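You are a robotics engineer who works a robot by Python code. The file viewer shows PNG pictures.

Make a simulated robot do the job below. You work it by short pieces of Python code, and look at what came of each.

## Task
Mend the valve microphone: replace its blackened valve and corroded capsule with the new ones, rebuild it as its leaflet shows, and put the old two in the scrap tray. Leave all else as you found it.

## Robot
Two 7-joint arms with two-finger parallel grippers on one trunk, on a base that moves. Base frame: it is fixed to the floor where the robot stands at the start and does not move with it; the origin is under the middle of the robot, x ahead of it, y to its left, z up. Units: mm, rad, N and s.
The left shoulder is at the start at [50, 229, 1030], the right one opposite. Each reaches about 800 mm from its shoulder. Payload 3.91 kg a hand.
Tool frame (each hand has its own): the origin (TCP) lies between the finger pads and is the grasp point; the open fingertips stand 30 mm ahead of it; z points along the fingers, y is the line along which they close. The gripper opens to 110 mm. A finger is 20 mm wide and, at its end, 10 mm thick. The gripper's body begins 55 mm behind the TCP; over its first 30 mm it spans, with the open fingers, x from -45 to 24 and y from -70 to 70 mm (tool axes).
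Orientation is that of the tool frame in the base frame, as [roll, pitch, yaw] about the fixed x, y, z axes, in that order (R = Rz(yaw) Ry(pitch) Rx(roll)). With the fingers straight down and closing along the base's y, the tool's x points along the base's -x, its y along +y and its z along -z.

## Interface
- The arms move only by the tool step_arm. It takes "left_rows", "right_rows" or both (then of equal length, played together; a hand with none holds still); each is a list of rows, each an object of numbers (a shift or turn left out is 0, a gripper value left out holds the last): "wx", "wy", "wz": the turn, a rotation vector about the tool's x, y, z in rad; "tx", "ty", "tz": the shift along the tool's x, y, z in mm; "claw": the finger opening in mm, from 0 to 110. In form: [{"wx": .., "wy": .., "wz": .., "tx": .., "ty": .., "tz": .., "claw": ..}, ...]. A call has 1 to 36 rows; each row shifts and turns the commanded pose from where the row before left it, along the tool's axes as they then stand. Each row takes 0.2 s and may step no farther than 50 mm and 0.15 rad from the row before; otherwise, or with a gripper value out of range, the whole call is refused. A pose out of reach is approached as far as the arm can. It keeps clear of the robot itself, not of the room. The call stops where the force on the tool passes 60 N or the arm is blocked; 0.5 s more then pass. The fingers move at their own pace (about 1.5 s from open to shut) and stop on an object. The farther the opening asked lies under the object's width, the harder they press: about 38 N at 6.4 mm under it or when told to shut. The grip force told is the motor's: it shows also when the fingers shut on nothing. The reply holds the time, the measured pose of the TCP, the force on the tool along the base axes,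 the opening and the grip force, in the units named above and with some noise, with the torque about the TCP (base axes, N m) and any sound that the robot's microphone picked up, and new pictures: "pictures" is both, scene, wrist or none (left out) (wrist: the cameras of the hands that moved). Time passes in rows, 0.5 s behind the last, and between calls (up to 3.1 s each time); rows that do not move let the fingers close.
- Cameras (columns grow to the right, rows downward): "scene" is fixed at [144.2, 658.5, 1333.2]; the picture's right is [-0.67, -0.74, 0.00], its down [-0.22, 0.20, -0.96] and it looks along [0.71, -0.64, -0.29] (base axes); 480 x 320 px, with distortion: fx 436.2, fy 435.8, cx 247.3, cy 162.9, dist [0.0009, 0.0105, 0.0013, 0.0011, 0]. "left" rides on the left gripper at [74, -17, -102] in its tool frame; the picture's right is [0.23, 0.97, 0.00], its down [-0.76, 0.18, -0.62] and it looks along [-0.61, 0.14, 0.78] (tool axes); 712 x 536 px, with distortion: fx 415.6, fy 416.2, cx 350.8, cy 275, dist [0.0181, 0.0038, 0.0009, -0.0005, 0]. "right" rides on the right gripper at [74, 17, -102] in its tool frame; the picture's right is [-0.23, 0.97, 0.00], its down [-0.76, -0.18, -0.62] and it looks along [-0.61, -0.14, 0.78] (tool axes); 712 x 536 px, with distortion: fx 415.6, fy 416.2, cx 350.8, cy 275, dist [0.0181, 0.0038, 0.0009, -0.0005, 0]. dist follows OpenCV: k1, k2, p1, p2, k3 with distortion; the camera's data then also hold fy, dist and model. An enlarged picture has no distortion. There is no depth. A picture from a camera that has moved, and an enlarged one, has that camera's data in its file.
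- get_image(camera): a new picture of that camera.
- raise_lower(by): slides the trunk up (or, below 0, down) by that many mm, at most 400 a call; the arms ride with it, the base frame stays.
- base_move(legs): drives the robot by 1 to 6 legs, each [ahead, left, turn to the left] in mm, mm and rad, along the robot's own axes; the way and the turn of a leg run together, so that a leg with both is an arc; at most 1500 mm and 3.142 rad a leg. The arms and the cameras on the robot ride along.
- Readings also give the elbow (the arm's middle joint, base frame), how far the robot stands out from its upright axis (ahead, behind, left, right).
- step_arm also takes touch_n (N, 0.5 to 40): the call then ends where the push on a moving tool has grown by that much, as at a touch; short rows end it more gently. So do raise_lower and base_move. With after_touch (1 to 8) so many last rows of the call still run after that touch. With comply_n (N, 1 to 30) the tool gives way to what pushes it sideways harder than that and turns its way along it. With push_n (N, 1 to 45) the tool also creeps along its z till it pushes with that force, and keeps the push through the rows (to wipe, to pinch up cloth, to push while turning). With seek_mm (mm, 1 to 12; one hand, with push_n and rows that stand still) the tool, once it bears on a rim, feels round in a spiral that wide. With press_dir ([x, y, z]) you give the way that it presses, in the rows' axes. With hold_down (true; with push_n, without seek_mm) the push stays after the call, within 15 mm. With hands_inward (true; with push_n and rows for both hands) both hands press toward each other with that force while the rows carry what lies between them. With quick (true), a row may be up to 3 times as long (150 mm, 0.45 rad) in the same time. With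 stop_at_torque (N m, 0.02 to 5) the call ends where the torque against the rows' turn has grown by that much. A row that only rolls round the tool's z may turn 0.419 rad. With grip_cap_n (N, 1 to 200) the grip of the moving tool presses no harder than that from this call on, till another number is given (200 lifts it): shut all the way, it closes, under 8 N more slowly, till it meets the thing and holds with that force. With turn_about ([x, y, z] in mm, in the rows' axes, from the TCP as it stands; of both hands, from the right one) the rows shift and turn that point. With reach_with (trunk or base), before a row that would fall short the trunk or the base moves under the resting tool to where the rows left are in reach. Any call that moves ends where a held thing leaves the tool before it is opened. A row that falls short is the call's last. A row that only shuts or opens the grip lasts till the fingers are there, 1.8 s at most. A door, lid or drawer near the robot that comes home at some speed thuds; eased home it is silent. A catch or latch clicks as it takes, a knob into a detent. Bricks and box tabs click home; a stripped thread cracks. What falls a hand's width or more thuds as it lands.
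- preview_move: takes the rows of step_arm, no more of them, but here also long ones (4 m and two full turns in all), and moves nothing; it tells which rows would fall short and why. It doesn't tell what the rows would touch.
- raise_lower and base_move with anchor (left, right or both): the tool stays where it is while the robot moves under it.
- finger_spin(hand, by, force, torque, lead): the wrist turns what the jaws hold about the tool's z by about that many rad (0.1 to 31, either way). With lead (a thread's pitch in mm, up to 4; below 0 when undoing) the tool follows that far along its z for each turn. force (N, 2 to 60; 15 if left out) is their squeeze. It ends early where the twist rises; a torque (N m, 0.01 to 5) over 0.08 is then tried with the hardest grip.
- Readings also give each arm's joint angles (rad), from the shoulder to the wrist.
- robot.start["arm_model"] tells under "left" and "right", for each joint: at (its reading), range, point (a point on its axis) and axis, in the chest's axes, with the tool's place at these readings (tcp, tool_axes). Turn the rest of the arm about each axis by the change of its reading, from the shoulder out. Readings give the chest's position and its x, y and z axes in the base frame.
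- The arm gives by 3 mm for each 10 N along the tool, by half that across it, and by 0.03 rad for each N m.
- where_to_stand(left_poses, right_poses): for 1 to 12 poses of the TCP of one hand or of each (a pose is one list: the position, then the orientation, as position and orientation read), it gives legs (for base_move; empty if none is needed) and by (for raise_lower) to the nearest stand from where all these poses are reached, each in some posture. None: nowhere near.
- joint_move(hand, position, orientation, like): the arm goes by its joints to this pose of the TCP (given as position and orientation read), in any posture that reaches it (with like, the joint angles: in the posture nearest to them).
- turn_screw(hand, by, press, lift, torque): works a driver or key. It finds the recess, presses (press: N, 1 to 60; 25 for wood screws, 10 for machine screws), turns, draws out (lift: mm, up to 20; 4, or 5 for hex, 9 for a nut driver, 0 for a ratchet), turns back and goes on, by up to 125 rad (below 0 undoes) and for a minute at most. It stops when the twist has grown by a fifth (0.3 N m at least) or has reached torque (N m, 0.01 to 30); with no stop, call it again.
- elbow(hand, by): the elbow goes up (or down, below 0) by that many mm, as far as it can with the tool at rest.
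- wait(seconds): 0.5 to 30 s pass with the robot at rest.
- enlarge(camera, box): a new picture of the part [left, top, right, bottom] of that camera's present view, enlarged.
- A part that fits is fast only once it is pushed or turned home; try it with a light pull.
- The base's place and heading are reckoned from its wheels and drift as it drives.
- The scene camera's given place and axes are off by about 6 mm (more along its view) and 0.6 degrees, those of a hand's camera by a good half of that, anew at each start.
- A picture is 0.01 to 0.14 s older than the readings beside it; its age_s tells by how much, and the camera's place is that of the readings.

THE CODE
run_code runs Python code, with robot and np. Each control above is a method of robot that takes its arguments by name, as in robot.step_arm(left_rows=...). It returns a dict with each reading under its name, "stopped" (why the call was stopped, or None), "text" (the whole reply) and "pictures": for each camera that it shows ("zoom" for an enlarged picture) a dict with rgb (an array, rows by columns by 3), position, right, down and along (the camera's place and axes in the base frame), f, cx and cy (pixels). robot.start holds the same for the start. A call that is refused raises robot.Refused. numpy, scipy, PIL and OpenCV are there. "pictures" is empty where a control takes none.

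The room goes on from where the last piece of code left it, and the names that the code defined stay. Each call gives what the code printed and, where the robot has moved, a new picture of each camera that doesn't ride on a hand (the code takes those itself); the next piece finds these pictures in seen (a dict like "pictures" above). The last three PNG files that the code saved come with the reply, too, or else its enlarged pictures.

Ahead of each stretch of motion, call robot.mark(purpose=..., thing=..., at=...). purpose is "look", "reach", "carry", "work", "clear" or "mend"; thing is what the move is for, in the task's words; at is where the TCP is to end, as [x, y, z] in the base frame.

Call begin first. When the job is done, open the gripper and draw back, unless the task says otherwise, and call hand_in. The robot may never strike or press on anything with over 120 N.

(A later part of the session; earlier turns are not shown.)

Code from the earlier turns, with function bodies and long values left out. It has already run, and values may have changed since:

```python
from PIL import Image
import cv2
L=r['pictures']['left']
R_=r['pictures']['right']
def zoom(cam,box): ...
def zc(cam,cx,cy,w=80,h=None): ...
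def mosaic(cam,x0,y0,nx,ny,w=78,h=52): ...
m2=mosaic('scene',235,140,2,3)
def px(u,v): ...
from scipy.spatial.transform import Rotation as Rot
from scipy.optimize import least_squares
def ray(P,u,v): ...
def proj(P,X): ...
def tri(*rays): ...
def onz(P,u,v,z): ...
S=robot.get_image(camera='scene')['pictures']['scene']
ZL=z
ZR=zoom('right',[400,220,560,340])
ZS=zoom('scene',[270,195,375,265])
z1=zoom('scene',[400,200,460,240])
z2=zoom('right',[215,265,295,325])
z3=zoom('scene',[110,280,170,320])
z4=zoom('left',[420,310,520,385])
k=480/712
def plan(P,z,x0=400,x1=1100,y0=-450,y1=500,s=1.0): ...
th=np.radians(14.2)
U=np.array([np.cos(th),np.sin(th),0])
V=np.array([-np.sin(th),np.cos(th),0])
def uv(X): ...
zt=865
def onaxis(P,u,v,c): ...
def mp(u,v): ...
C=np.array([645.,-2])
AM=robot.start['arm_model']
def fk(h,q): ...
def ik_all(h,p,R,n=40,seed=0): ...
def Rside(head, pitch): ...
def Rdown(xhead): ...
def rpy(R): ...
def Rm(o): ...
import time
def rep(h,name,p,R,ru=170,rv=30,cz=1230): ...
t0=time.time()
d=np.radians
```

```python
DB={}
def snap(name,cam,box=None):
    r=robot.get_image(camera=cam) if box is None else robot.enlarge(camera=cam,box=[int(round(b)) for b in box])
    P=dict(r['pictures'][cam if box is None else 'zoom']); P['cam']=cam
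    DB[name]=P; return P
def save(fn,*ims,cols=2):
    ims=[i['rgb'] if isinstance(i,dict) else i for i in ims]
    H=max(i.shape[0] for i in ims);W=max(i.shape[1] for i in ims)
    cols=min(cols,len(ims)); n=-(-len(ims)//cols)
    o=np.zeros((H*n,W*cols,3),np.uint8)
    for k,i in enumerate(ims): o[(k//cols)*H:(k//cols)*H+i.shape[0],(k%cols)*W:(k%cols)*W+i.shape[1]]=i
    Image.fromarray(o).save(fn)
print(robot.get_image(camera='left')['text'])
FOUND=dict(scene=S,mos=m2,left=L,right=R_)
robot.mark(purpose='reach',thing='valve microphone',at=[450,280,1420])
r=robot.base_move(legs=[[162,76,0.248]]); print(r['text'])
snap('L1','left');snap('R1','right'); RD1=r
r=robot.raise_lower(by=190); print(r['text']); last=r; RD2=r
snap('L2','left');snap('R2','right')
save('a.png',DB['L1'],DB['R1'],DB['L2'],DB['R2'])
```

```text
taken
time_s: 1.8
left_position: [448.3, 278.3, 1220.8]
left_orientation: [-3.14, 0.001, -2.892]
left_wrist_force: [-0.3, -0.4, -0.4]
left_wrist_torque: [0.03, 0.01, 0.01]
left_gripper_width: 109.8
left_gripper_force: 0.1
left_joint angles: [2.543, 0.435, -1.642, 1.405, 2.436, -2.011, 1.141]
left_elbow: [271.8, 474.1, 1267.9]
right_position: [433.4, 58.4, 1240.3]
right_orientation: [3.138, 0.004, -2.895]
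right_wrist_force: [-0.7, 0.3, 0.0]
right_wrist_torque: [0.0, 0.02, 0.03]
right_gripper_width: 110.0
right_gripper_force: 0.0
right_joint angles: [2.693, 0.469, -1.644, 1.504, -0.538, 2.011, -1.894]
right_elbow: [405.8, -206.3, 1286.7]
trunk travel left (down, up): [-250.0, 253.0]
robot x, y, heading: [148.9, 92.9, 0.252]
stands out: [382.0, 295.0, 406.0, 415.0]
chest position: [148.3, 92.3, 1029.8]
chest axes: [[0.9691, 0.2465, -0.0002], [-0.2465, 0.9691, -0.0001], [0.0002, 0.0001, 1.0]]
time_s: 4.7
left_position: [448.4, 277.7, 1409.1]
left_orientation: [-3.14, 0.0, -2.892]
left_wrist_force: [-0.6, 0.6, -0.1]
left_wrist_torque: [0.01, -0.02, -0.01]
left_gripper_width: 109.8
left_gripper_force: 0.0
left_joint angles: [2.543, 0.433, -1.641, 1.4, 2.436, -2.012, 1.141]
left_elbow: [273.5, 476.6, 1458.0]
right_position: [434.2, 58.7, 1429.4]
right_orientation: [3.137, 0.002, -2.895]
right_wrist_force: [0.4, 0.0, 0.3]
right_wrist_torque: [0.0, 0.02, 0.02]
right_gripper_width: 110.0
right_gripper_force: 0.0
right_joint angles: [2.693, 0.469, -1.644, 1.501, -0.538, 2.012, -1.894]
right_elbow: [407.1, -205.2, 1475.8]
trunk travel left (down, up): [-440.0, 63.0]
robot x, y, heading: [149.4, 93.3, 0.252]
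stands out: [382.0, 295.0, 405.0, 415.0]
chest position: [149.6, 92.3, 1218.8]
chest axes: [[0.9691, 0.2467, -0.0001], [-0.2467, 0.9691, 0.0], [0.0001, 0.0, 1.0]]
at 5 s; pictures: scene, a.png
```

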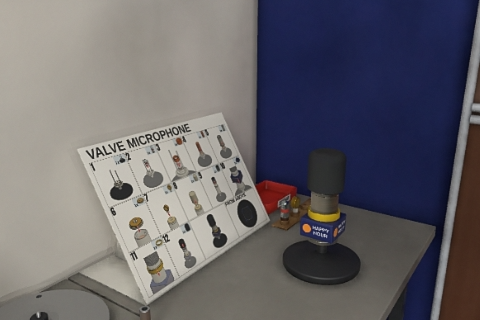

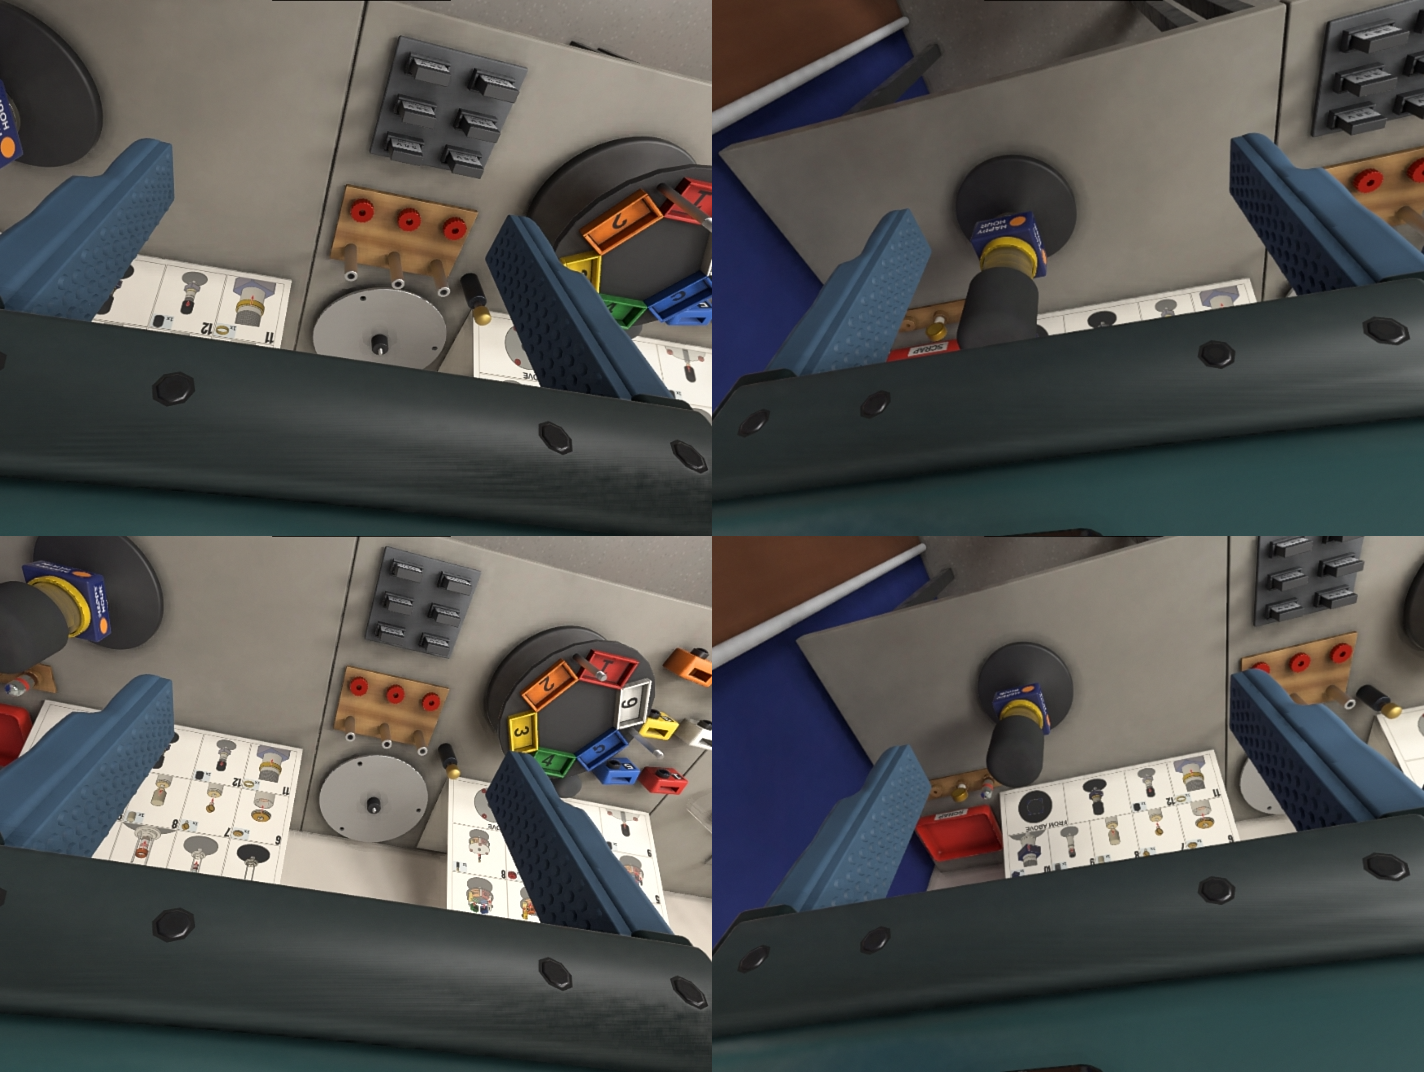

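```python
snap('R2rack','right',[190,220,320,330]);snap('R2mic','right',[235,100,405,255]);snap('L2mic','left',[0,0,180,140]);snap('L2rack','left',[0,110,120,230])
snap('R2leaf','right',[280,205,420,350]);snap('R2leafb','right',[400,205,540,330]);snap('L2leaf','left',[130,185,320,350]);snap('L2nb','left',[310,115,480,310]);snap('R2nb','right',[510,0,670,180])
save('a.png',DB['R2rack'],DB['R2mic'],DB['L2mic'],DB['L2rack'])
save('b.png',DB['R2leaf'],DB['R2leafb'],DB['L2leaf'],DB['L2nb'])
```

```text
at 5 s; pictures: a.png, b.png
```

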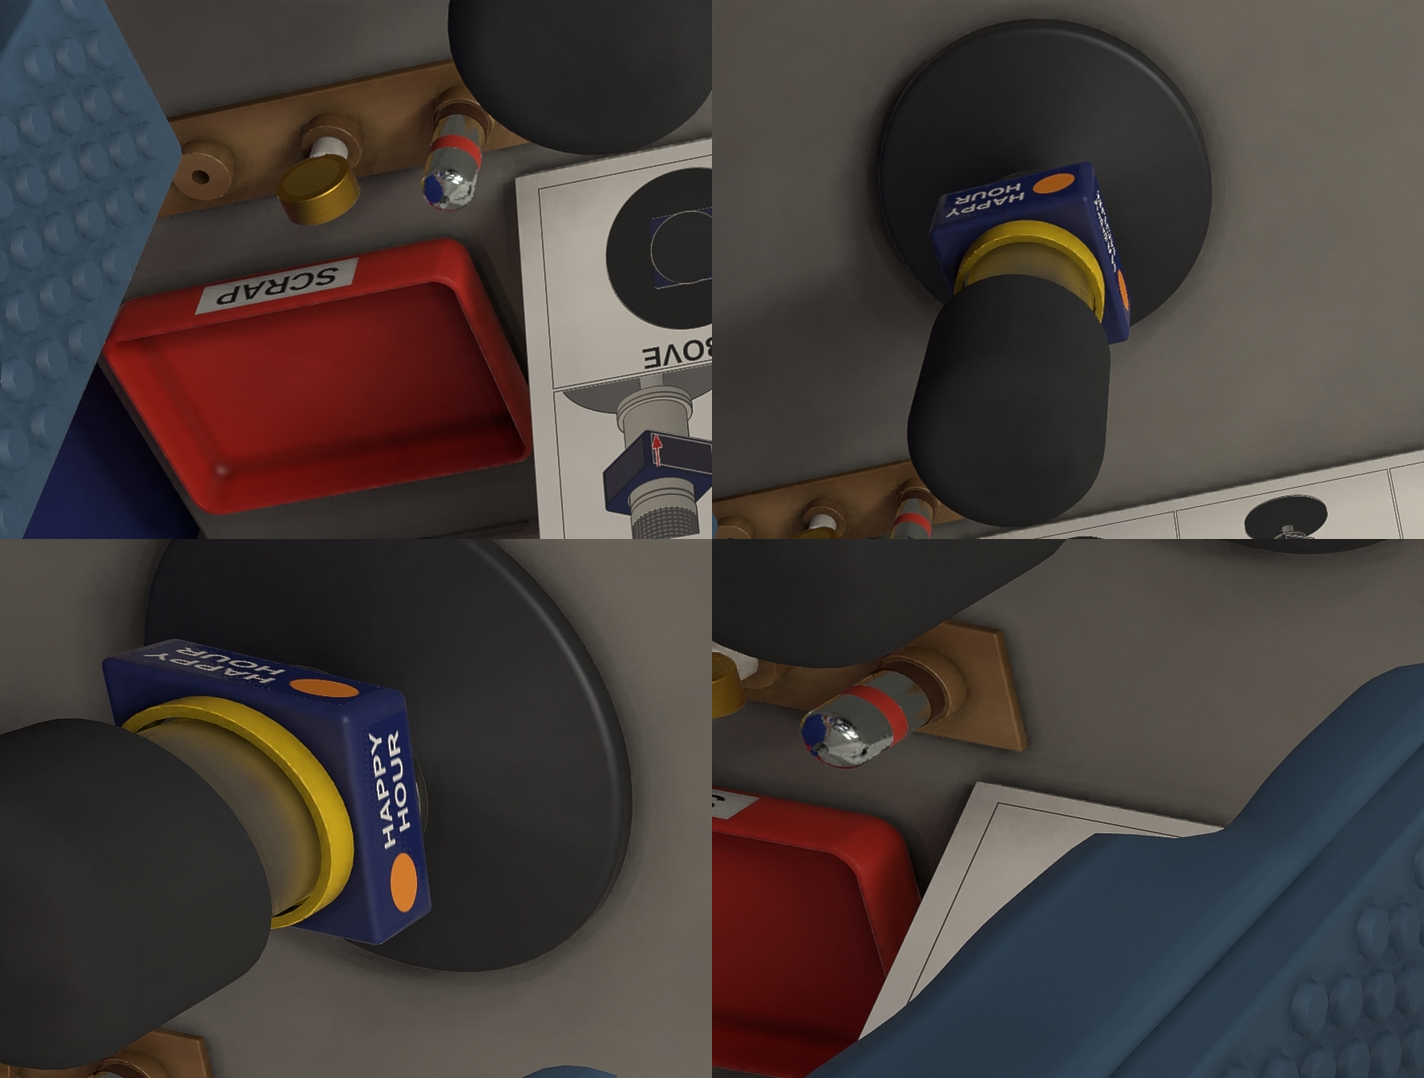

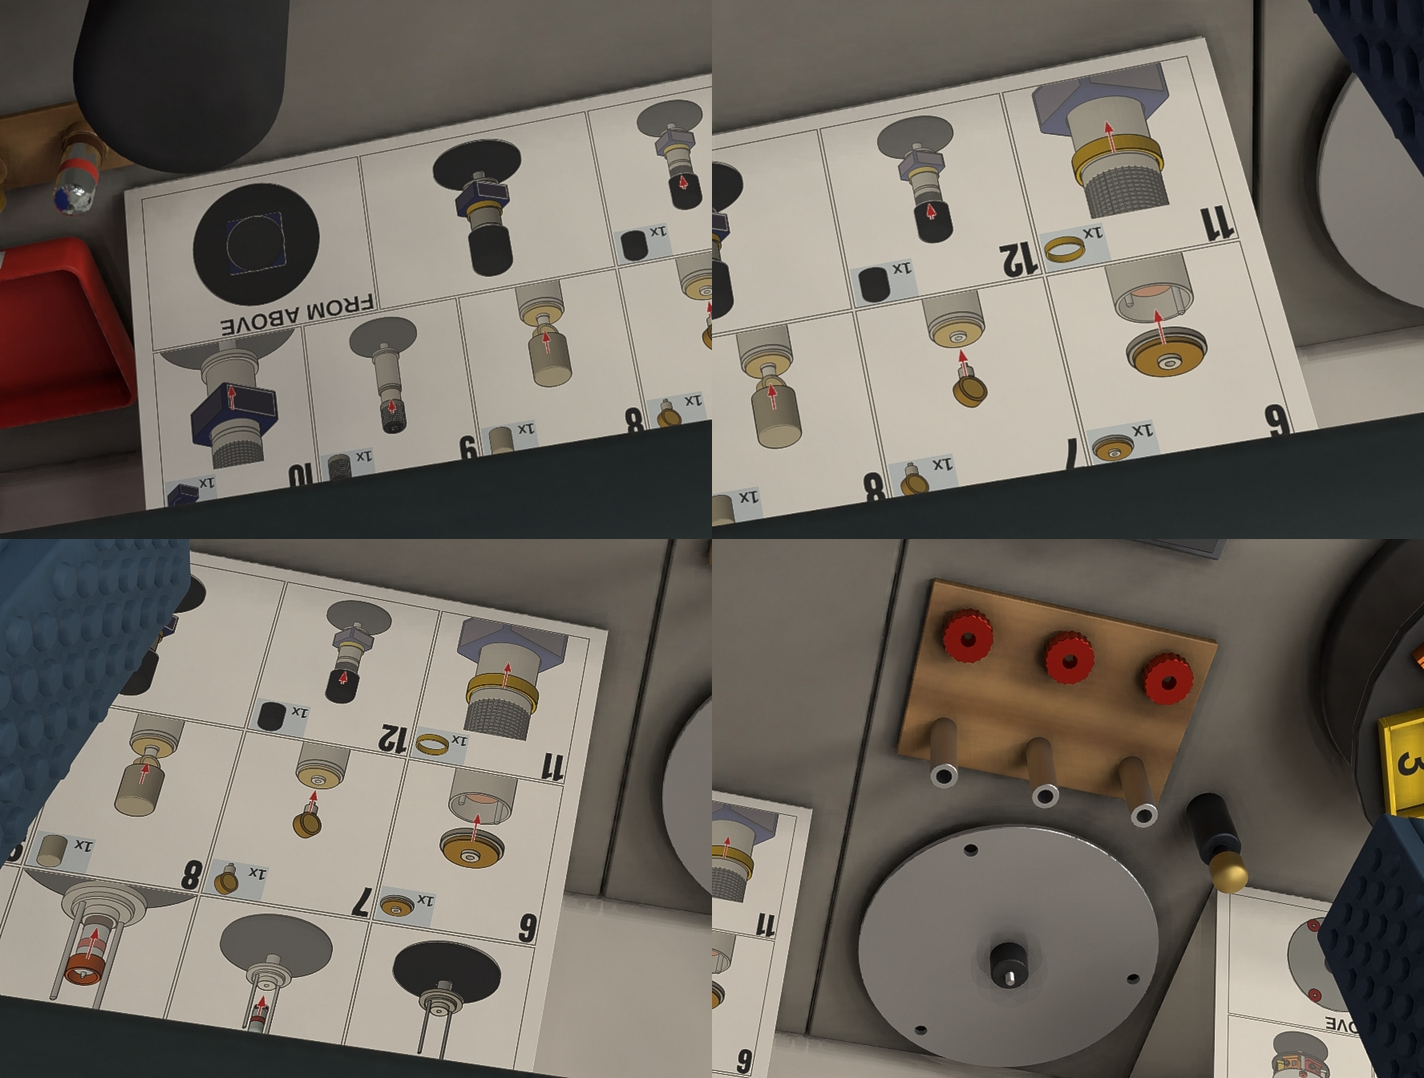

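```python
ims=[]
for b in ([215,255,310,330],[205,295,300,355],[130,280,225,350],[140,225,235,300]):
    ims.append(zoom('left',b)['rgb'][::-1,::-1])
save('a.png',*ims)
def toolpose(r,h): return np.array(r[h+'_position']),Rm(r[h+'_orientation'])
def draw(P,pts,col=(255,0,0),img=None,rad=2):
    img=P['rgb'].copy() if img is None else img
    for u,v in proj(P,pts):
        if abs(u)<1e4 and abs(v)<1e4: cv2.circle(img,(int(round(u*16)),int(round(v*16))),rad*16,col,-1,cv2.LINE_AA,4)
    return img
ims=[]
for h,bs in (('left',([70,125,220,260],[460,200,610,330])),('right',([100,195,250,330],[500,120,650,250]))):
    p,R=toolpose(last,h)
    pts=[p+R@np.array([x,y,z]) for x in(-10,10) for y in(-55,55) for z in(30,20,10,0,-10)]
    for k,b in enumerate(bs):
        P=snap('F_%s_%d'%(h,k),h,b); ims.append(draw(P,pts))
save('b.png',*ims)
```

```text
at 5 s; pictures: a.png, b.png
```

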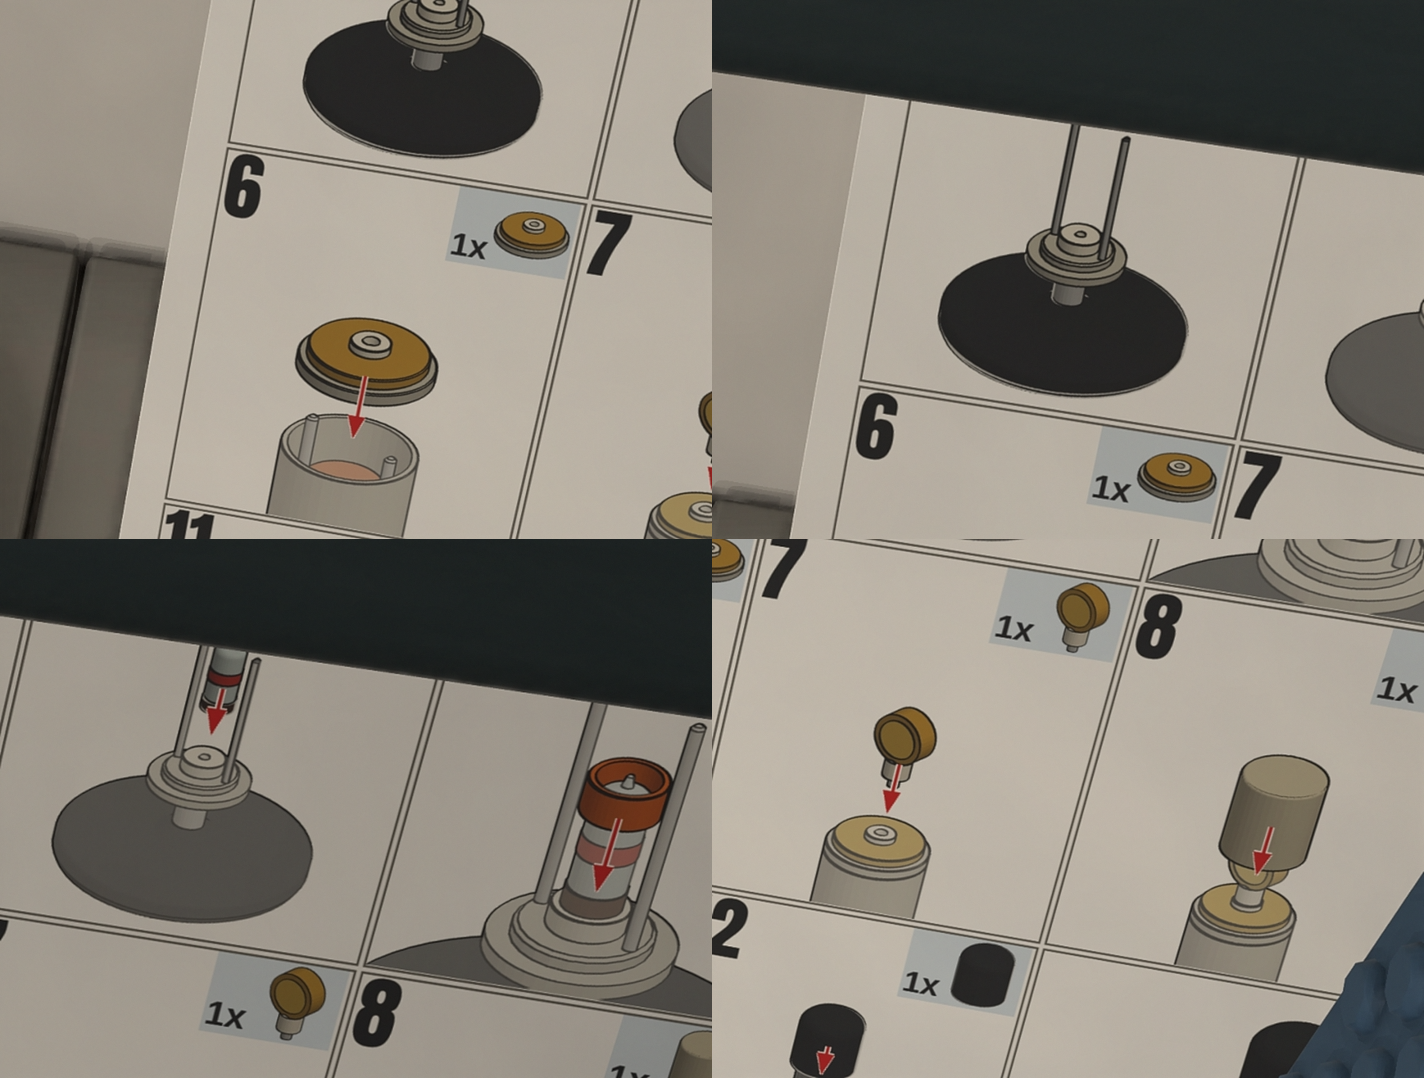

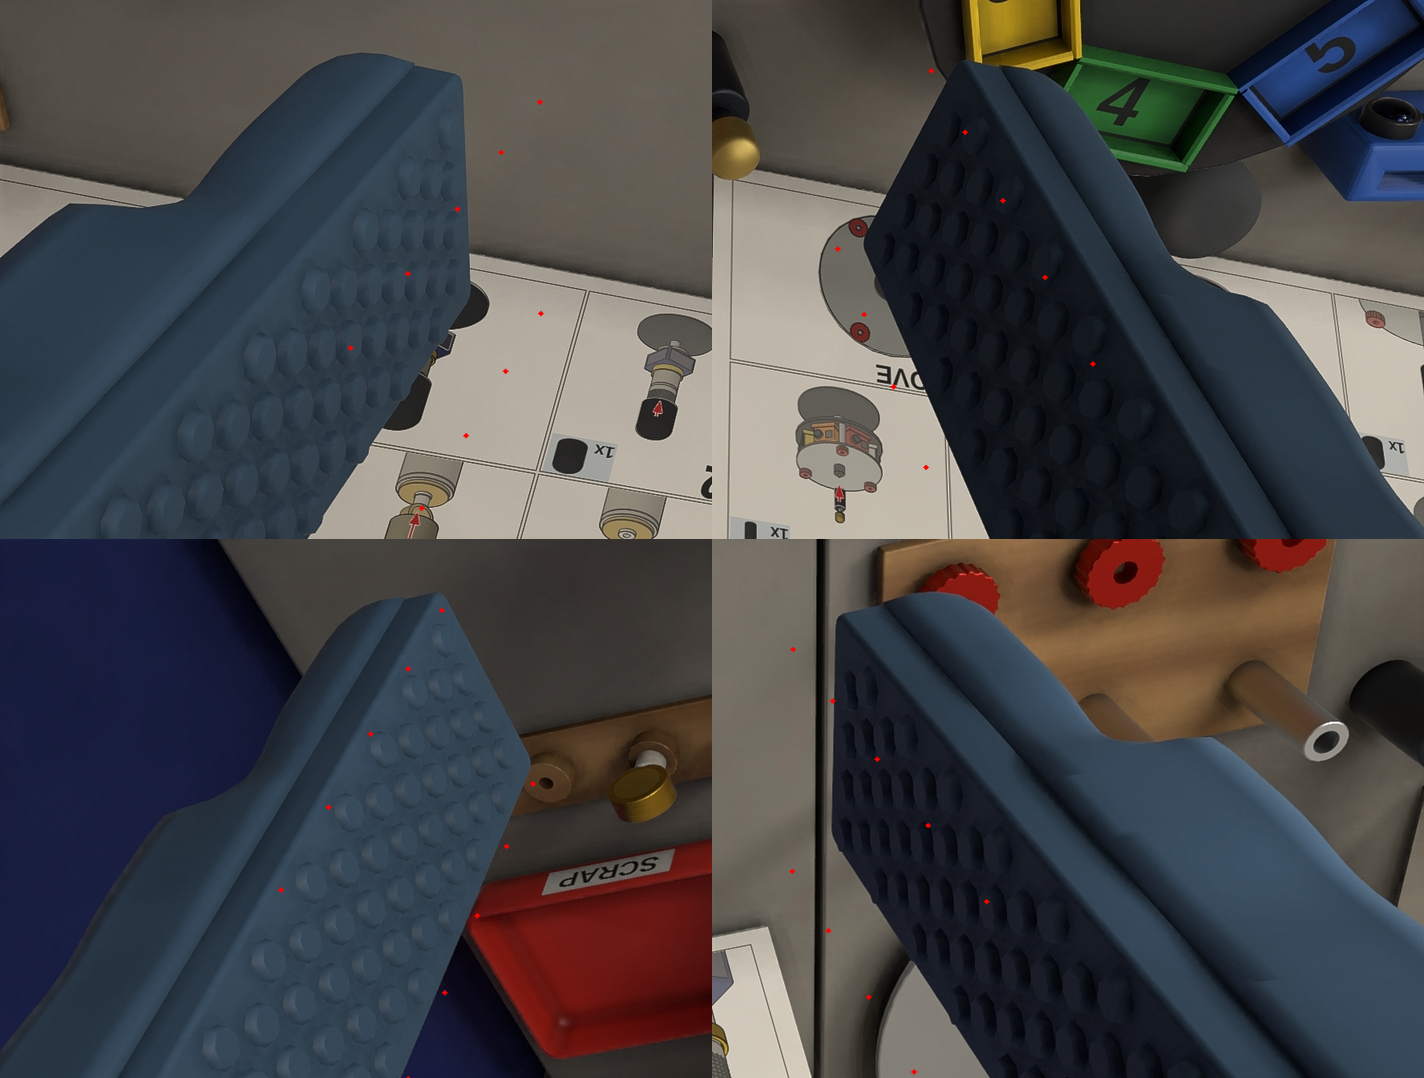

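```python
scr={'left':[(173,389),(555,437),(688,455)],'right':[(41,422),(163,404),(505,353),(674,330)]}
ims=[]
for h in scr:
    for k,(u,v) in enumerate(scr[h]):
        u0=int(np.clip(u-60,0,712-120))
        P=snap('scr_%s_%d'%(h,k),h,[u0,v-45,u0+120,v+45])
        o,dd=ray(DB['L2' if h=='left' else 'R2'],u,v); c=proj(P,o+dd*50)[0]
        x0,y0=int(np.clip(c[0]-175,0,712-350)),int(c[1]-175)
        ims.append(P['rgb'][y0:y0+350,x0:x0+350]); print(h,k,x0,y0)
save('a.png',*ims,cols=4)
```

```text
left 0 179 94
left 1 181 94
left 2 362 91
right 0 68 92
right 1 179 94
right 2 182 94
right 3 311 93
at 5 s; pictures: a.png
```

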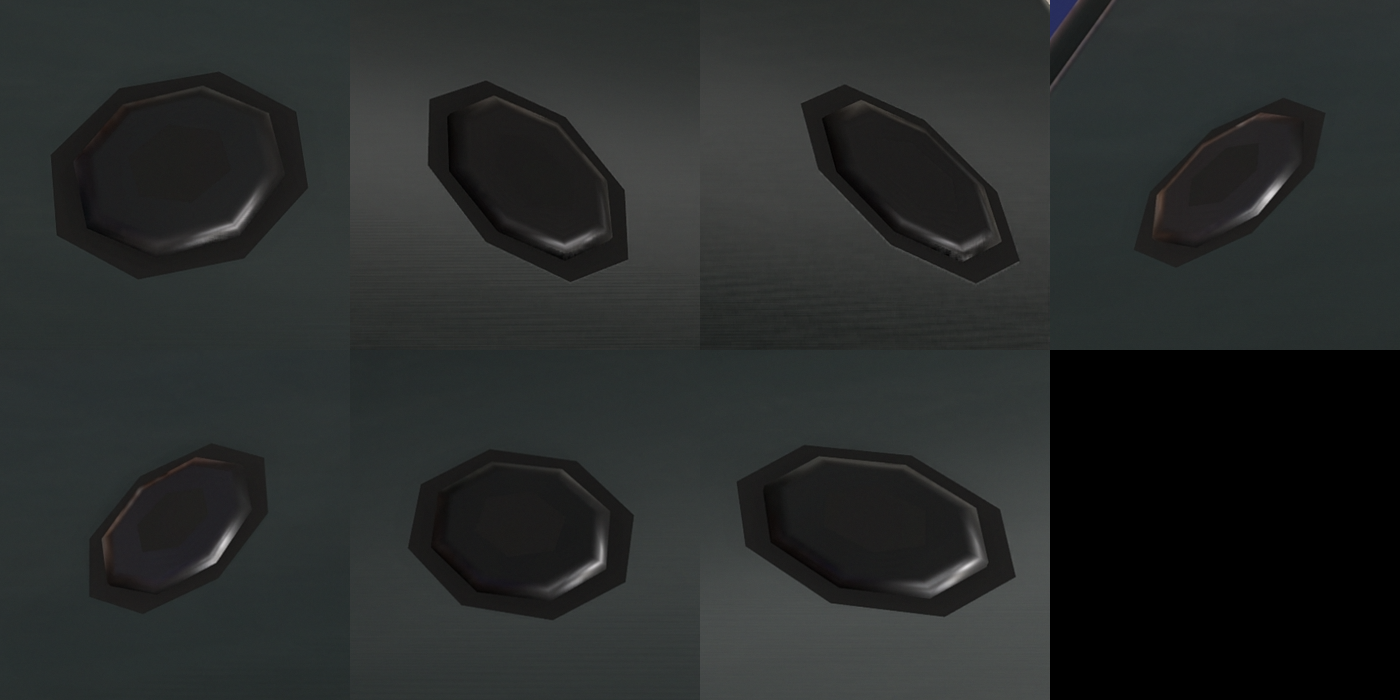

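```python
for n,P,c in [('ZL',ZL,'left'),('ZR',ZR,'right'),('z4',z4,'left'),('z2',z2,'right'),('L0',L,'left'),('R0',R_,'right')]:
    DB[n]=dict(P,cam=c,era=0)
for n,P in [('ZS',ZS),('z3',z3),('z1',z1),('S',S)]: DB[n]=dict(P,cam='scene')
for i in range(3):
    for j in range(4): snap('sm%d%d'%(i,j),'scene',[75+i*78,105+j*52,75+(i+1)*78,105+(j+1)*52])
for i in range(2):
    for j in range(3): snap('sn%d%d'%(i,j),'scene',[235+i*78,140+j*52,235+(i+1)*78,140+(j+1)*52])
def sm(u,v,pre='sm'): return ('%s%d%d'%(pre,u//480,v//320),u%480,v%320)
k=480/712
OBS={
'dotA':[('ZL',326,346),('ZR',420,390),('ZS',298.75,169.75),('R2mic',341,183),('L2mic',325,148)],
'dotB':[('ZL',398,449),('ZS',167.75,151.25),('R2mic',411,290),('L2mic',404,343)],
'LLo':[('z3',433*k,285*k),('z4',81,326),('R2leafb',491,38),('L2leaf',608,92)],
'LLi':[('z3',461*k,210*k),('z4',47,357),('R2leafb',476,57),('L2leaf',589,102)],
'LRo':[('R2rack',516,178),('L2rack',265,245),sm(1197,712)],
'LRi':[('R2rack',538,189),('L2rack',287,264),sm(1181,702)],
'g1':[('R2leafb',331,277),('L2leaf',411,222),sm(530,806)],
'g2':[('R2leafb',142,312),('L2leaf',246,192),sm(701,716)],
'a11':[('R2leafb',395,122),('L2leaf',508,123),sm(520,1051)],
'a6':[('R2leafb',444,310),('L2leaf',478,275),sm(401,784)],
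'a7':[('R2leafb',249,350),('L2leaf',315,252),sm(585,687)],
'post1':[('z3',409*k,340*k),('z4',512,313),('L2nb',231,236),('L1',351,275)],
'hole3':[('R2rack',200,177),sm(1414,613)],
'lab1':[('R2rack',358,258),('L2rack',45,257),sm(1248,628)],
'tcorner':[('z1',422*k,315*k),('z2',215,240)],
}
# tool-fixed points: (picture,u,v,name,sx,sy)
TOOL=[('scr_left_0',179+180,94+171,'s1',1,-1),('scr_left_1',181+176.7,94+176.6,'s1',1,1),('scr_left_2',362+207.5,91+179,'s2',1,1),
('scr_right_0',68+181.9,92+179.5,'s2',1,-1),('scr_right_1',179+178.7,94+175.5,'s1',1,-1),('scr_right_2',182+170.4,94+181.6,'s1',1,1),('scr_right_3',311+171,93+177.3,'s2',1,1),
('F_left_0',461,75,'tip',1,-1),('F_left_0',470,300,'tip',-1,-1),('F_left_1',251,59,'tip',1,1),('F_left_1',151,243,'tip',-1,1),
('F_right_0',441,52,'tip',1,-1),('F_right_0',531,224,'tip',-1,-1),('F_right_1',125,78,'tip',1,1),('F_right_1',120,299,'tip',-1,1)]
def camR(P): return np.stack([P['right'],P['down'],P['along']],1)
# nominal camera in tool frame
NOM={}
for h,n in (('left','L2'),('right','R2')):
    p,R=toolpose(last,h); NOM[h]=(R.T@(DB[n]['position']-p),R.T@camR(DB[n])); print(h,NOM[h])
CAL={'left':np.zeros(6),'right':np.zeros(6),'scene':np.zeros(6),'drift':np.zeros(3)}
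def cor(P,cal=None):
    cal=CAL if cal is None else cal
    c=cal[P['cam']]; Rc=camR(P); pos=np.array(P['position'])+Rc@c[3:]; Rc=Rc@Rot.from_rotvec(c[:3]).as_matrix()
    if P.get('era',1)==0:
        dd=cal['drift']; Rz=Rot.from_rotvec([0,0,dd[2]]).as_matrix(); pos=Rz@pos+[dd[0],dd[1],0]; Rc=Rz@Rc
    Q=dict(P); Q.update(position=pos,right=Rc[:,0],down=Rc[:,1],along=Rc[:,2]); return Q
def intool(P):
    t,Rc=NOM[P['cam']]; Q=dict(P); Q.update(position=t,right=Rc[:,0],down=Rc[:,1],along=Rc[:,2],era=1); return Q
def BA(verbose=True):
    global CAL,PTS,TP
    names=list(OBS); X0=[tri(*[ray(cor(DB[p]),u,v) for p,u,v in OBS[n]])[0] for n in names]
    tn=['s1','s2','tip']; T0=[[24,25,-68],[24,50,-68],[10,55.5,30]]
    x0=np.r_[CAL['left'],CAL['right'],CAL['scene'],CAL['drift'],np.ravel(T0),np.ravel(X0)]
    def un(x): return {'left':x[:6],'right':x[6:12],'scene':x[12:18],'drift':x[18:21]},dict(zip(tn,x[21:30].reshape(-1,3))),dict(zip(names,x[30:].reshape(-1,3)))
    def f(x,lab=False):
        cal,tp,pts=un(x); res=[];labs=[];cache={}
        for n in names:
            for p,u,v in OBS[n]:
                if p not in cache: cache[p]=cor(DB[p],cal)
                Q=cache[p]; res+=list((proj(Q,pts[n])[0]-[u,v])/Q['f']/0.0012); labs.append((n,p))
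        for p,u,v,n,sx,sy in TOOL:
            Q=cor(intool(DB[p]),cal); res+=list((proj(Q,tp[n]*[sx,sy,1])[0]-[u,v])/Q['f']/(0.002 if n=='tip' else 0.001)); labs.append((n,p))
        if lab: return labs,np.reshape(res,(-1,2))
        pr=np.r_[cal['left'][:3]/.005,cal['left'][3:]/3,cal['right'][:3]/.005,cal['right'][3:]/3,cal['scene'][:3]/.012,cal['scene'][3:]/8,cal['drift']/[4,4,.008],(tp['tip']-[10,55.5,30])/[1,.8,.7]]
        return np.r_[res,pr]
    s=least_squares(f,x0,loss='soft_l1',f_scale=1.5,x_scale='jac')
    CAL,TP,PTS=un(s.x); sd=np.sqrt(np.diag(np.linalg.inv(s.jac.T@s.jac)))
    if verbose:
        for i,(kk,vv) in enumerate(CAL.items()): print(kk,np.round(vv,4),'sd',np.round(sd[i*6:i*6+len(vv)],4))
        print(TP)
        for i,n in enumerate(names): print(n,PTS[n],uv(PTS[n]),sd[30+3*i:33+3*i])
        labs,rr=f(s.x,True)
        print('rms',np.sqrt((rr**2).mean()))
        for l,e in zip(labs,rr):
            if np.abs(e).max()>1.5: print(l,e)
np.set_printoptions(precision=4,suppress=True,linewidth=170)
BA()
```

```text
left (array([  73.539,  -16.195, -102.374]), array([[ 0.227, -0.763, -0.606],
       [ 0.974,  0.178,  0.14 ],
       [ 0.001, -0.622,  0.783]]))
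right (array([  72.044,   17.008, -102.667]), array([[-0.225, -0.763, -0.606],
       [ 0.974, -0.175, -0.141],
       [ 0.002, -0.622,  0.783]]))
left [0.0039 0.0042 0.0085 0.6422 0.4872 7.9471] sd [0.0033 0.0014 0.0011 0.2136 0.6705 1.8551]
right [-0.0027 -0.0028  0.0019 -1.1423  1.7428  1.2136] sd [0.0031 0.0014 0.0009 0.2281 0.6892 1.9329]
scene [-0.0081 -0.009  -0.0075  7.6124  5.0961  7.5681] sd [0.0055 0.0041 0.0043 3.8302 4.73   2.8735]
drift [-2.8944 -1.9429  0.0031] sd [1.3922 1.7378 0.0024]
{'s1': array([ 22.2512,  25.7806, -64.6508]), 's2': array([ 22.385 ,  46.8184, -64.7595]), 'tip': array([ 9.8149, 56.3094, 29.8001])}
dotA [606.0807   9.1729 941.284 ] [ 589.8123 -139.7834  941.284 ] [1.939  1.0334 3.1668]
dotB [654.4606  38.5749 941.8304] [ 643.9264 -123.1478  941.8304] [2.1651 1.0326 3.3427]
LLo [753.5824 344.2634 855.3872] [815.0073 148.8853 855.3872] [2.5437 1.1827 3.5748]
LLi [759.0334 336.6109 862.227 ] [818.4145 140.1294 862.227 ] [2.5449 1.1737 3.5603]
LRo [859.5311 -61.5896 854.5311] [ 818.16   -270.5571  854.5311] [3.7068 1.8431 4.8324]
LRi [858.8554 -51.0926 861.9779] [ 820.08   -260.2151  861.9779] [3.6543 1.782  4.7559]
g1 [821.6182 270.663  937.5668] [862.9096  60.8439 937.5668] [2.8317 1.1597 3.6468]
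g2 [841.1965 192.6624 937.7575] [862.7556 -19.5761 937.7575] [2.9256 0.9945 3.7478]
a11 [779.622  300.9579 882.33  ] [829.6281 100.5152 882.33  ] [2.692  1.106  3.7375]
a6 [822.1078 311.9325 958.4452] [873.5079 100.7324 958.4452] [2.6871 1.0868 3.51  ]
a7 [843.506  234.5377 959.9886] [875.2668  20.4533 959.9886] [2.8239 0.9935 3.598 ]
post1 [663.406  392.3196 917.9927] [739.3748 217.594  917.9927] [2.054  1.1792 3.1527]
hole3 [ 852.2895 -186.8899  865.4659] [ 780.4026 -390.2525  865.4659] [4.1686 2.6746 5.3619]
lab1 [ 897.6186 -129.8677  859.4766] [ 838.3347 -346.0921  859.4766] [4.2143 2.3798 5.1999]
tcorner [ 571.8548 -355.5675  850.4402] [ 467.1586 -484.9834  850.4402] [3.5584 3.7414 5.5489]
rms 0.44804114495759456
('g1', 'L2leaf') [-1.6938 -0.7344]
('post1', 'L1') [0.4131 2.4533]
at 5 s; pictures: 094_zoom.png, 095_zoom.png, 096_zoom.png
```

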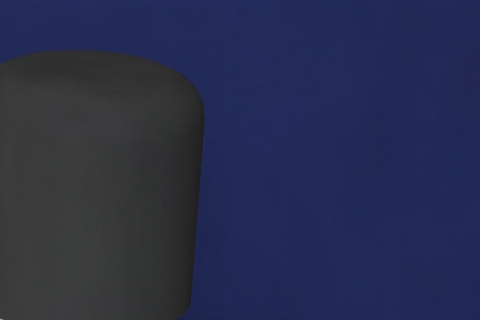

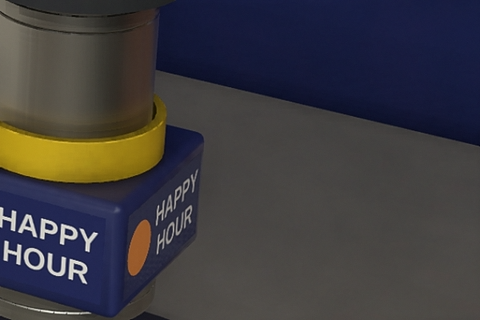

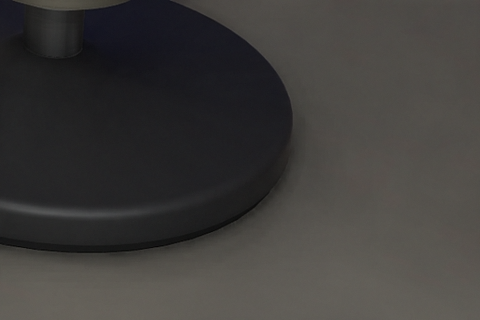

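```python
for h,lst in (('left',[(robot.start,L),(RD1,DB['L1']),(RD2,DB['L2'])]),('right',[(robot.start,R_),(RD1,DB['R1']),(RD2,DB['R2'])])):
    Rs=[]
    for rd,P in lst:
        p,R=toolpose(rd,h); print(h,R.T@(P['position']-p),Rot.from_matrix(R.T@camR(P)).as_rotvec()); Rs.append(R.T@camR(P))
    NOM[h]=(np.array([74,-17 if h=='left' else 17,-102.]),Rot.from_matrix(Rs).mean().as_matrix())
print([snap('t','right')['position'] for i in range(3)],DB['R2']['position'],DB['R2mic']['position'])
BA()
```

```text
left [  74.0928  -18.2057 -101.6232] [-0.5695 -0.452   1.2863]
left [  75.6055  -18.2206 -101.2468] [-0.5663 -0.4489  1.2892]
left [  73.5388  -16.1951 -102.3743] [-0.5654 -0.4498  1.288 ]
right [  71.7049   17.8234 -101.8522] [-0.4764 -0.6011  1.7256]
right [  71.6941   16.662  -102.5284] [-0.4743 -0.602   1.721 ]
right [  72.0437   17.008  -102.6673] [-0.4762 -0.6022  1.7208]
[array([ 360.1,   57.1, 1532. ]), array([ 360.1,   57.1, 1532. ]), array([ 360.1,   57.1, 1532. ])] [ 360.1   57.1 1532. ] [ 360.1   57.1 1532. ]
left [0.0034 0.0038 0.0076 1.2517 1.1114 7.6254] sd [0.0032 0.0014 0.0011 0.2127 0.6739 1.9596]
right [-0.0016 -0.0029  0.0004 -0.6082  3.8106  1.3769] sd [0.003  0.0014 0.0009 0.2271 0.6933 2.044 ]
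scene [-0.0062 -0.009  -0.0082  6.6507  6.0064  7.119 ] sd [0.0055 0.004  0.0042 3.8144 4.7875 2.8696]
drift [-2.9125 -2.0717  0.003 ] sd [1.3794 1.7329 0.0024]
{'s1': array([ 22.1887,  25.955 , -64.7995]), 's2': array([ 22.3716,  47.0837, -64.9429]), 'tip': array([ 9.8418, 56.5069, 29.8563])}
dotA [607.0238   9.3675 941.8108] [ 590.7744 -139.8262  941.8108] [1.9572 1.0331 3.2308]
dotB [655.3763  38.85   942.3624] [ 644.8817 -123.1057  942.3624] [2.1781 1.033  3.3927]
LLo [754.3203 344.7466 855.7425] [815.8412 149.1727 855.7425] [2.5444 1.1871 3.6096]
LLi [759.7768 337.0997 862.595 ] [819.2551 140.4208 862.595 ] [2.5502 1.1766 3.5956]
LRo [860.1962 -61.057  855.7783] [ 818.9354 -270.2039  855.7783] [3.6998 1.8367 4.837 ]
LRi [859.5343 -50.5693 863.192 ] [ 820.8665 -259.8742  863.192 ] [3.6444 1.7704 4.7556]
g1 [822.45   271.1902 938.016 ] [863.8452  61.151  938.016 ] [2.8401 1.1685 3.6743]
g2 [842.017  193.1664 938.3696] [863.6746 -19.2887 938.3696] [2.9304 0.999  3.7696]
a11 [780.4194 301.4395 882.7085] [830.5193 100.7865 882.7085] [2.6928 1.1085 3.7661]
a6 [822.9482 312.5096 958.8167] [874.4642 101.0857 958.8167] [2.6953 1.0922 3.539 ]
a7 [844.3445 235.0791 960.517 ] [876.2125  20.7724 960.517 ] [2.832  0.9994 3.623 ]
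post1 [664.0073 392.9653 918.2576] [740.1161 218.0725 918.2576] [2.0604 1.1835 3.2018]
hole3 [ 853.0358 -186.1959  866.9716] [ 781.2963 -389.7628  866.9716] [4.1502 2.6573 5.3537]
lab1 [ 898.1565 -129.193   860.984 ] [ 839.0217 -345.57    860.984 ] [4.2    2.3623 5.1877]
tcorner [ 572.7936 -355.2261  851.8566] [ 468.1525 -484.8828  851.8566] [3.5419 3.7223 5.5705]
rms 0.4447492851831965
('g1', 'L2leaf') [-1.7193 -0.7504]
('post1', 'L1') [0.259  2.3962]
at 5 s; pictures: none, as the robot has not moved
```

```python
from scipy.ndimage import map_coordinates, gaussian_filter
def sil(P,c,r,zs_,side):
    o=np.array(P['position'])[:2]; dv=np.array(c[:2])-o; D=np.linalg.norm(dv); e=dv/D; n=np.array([-e[1],e[0]])
    s=r/D; q=np.array(c[:2])-e*r*s+side*n*r*np.sqrt(1-s*s)   # side +1: left as seen from the camera (upright)
    return np.array([[q[0],q[1],z] for z in zs_])
def circ(c,r,z,a0=0,a1=360,n=60):
    a=np.radians(np.linspace(a0,a1,n)); return np.stack([c[0]+r*np.cos(a),c[1]+r*np.sin(a),np.full(n,z)],1)
def edges(P,pts,w=8,sg=1.0):
    q=proj(P,pts); t=np.gradient(q,axis=0); t/=np.linalg.norm(t,axis=1)[:,None]; n=np.stack([-t[:,1],t[:,0]],1)
    im=np.sqrt(P['rgb'].astype(float)); im=gaussian_filter(im,(sg,sg,0)); s=np.arange(-w,w+.01,.25); out=[]
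    H,W=im.shape[:2]
    for a,b,tt in zip(q,n,t):
        if not(3<a[0]<W-4 and 3<a[1]<H-4): continue
        pr=0
        for k in(-2,0,2):
            xy=a+s[:,None]*b+k*tt
            pr=pr+np.stack([map_coordinates(im[...,c],[xy[:,1],xy[:,0]],order=1,mode='nearest') for c in range(3)],1)
        g=gaussian_filter(np.linalg.norm(np.gradient(pr,axis=0),axis=1),2); i=g.argmax()
        if 1<i<len(s)-2: out.append(a+s[i]*b)
    return np.array(out)
def poly(img,P,pts,col=(255,0,0)):
    q=proj(P,pts); 
    if np.abs(q).max()<2e4: cv2.polylines(img,[np.round(q*16).astype(np.int32)],False,col,1,cv2.LINE_AA,4)
    return img
def linedist(P,u,v,c):
    o,dd=ray(P,u,v); n=np.array([-dd[1],dd[0]]);n/=np.linalg.norm(n); return (o[:2]-np.array(c[:2]))@n
snap('Sfoam','scene',[275,140,385,225]); snap('Sflag','scene',[275,190,380,260]); snap('Sbase','scene',[270,220,375,290])
c0=np.array([644.,0]); 
E=[]
for n,sides in (('R2mic',(1,-1)),('L2mic',(1,)),('Sfoam',(1,-1))):
    Q=cor(DB[n])
    for s in sides:
        e=edges(Q,sil(Q,c0,36.5,np.linspace(1032,1078,10),s),w=14); E+=[(Q,u,v,s) for u,v in e]
f=lambda x:[linedist(Q,u,v,x)-s*x[2] for Q,u,v,s in E]
s=least_squares(f,[644,0,36.5],loss='soft_l1',f_scale=.3); print(s.x,np.round(s.fun,1)); CM=s.x[:2]; print(uv(np.r_[CM,0]))
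ims=[]
for n in ('R2mic','L2mic','Sfoam','Sflag','Sbase','ZL'):
    Q=cor(DB[n]); im=Q['rgb'].copy()
    for r_,z_ in ((36.5,1022),(36.5,1087),(31.7,977),(31.7,964),(79,852),(79,864),(32,911)): poly(im,Q,circ(CM,r_,z_))
    if Q['cam']=='scene': im=cv2.resize(im,None,fx=1.48,fy=1.48,interpolation=cv2.INTER_CUBIC)
    ims.append(im)
save('a.png',*ims)
```

```text
[644.8808   0.7341  35.8429] [-0.3 -0.3 -0.2 -0.2 -0.2 -0.2 -0.2 -0.2 -0.2 -0.1  0.   0.   0.1  0.1  0.2  0.2  0.2  0.2  0.2  0.3  0.3  0.3  0.2  0.3  0.3  0.3  2.5  0.3  0.4  0.4 -0.  -0.  -0.
 -0.2 -0.  -0.  -0.1 -0.1 -0.1 -0.1 -0.2 -0.2 -0.1 -0.1 -0.3 -0.1 -0.1 -0.1 -0.1 -0.1]
[ 625.3568 -157.4824    0.    ]
at 5 s; pictures: a.png
```

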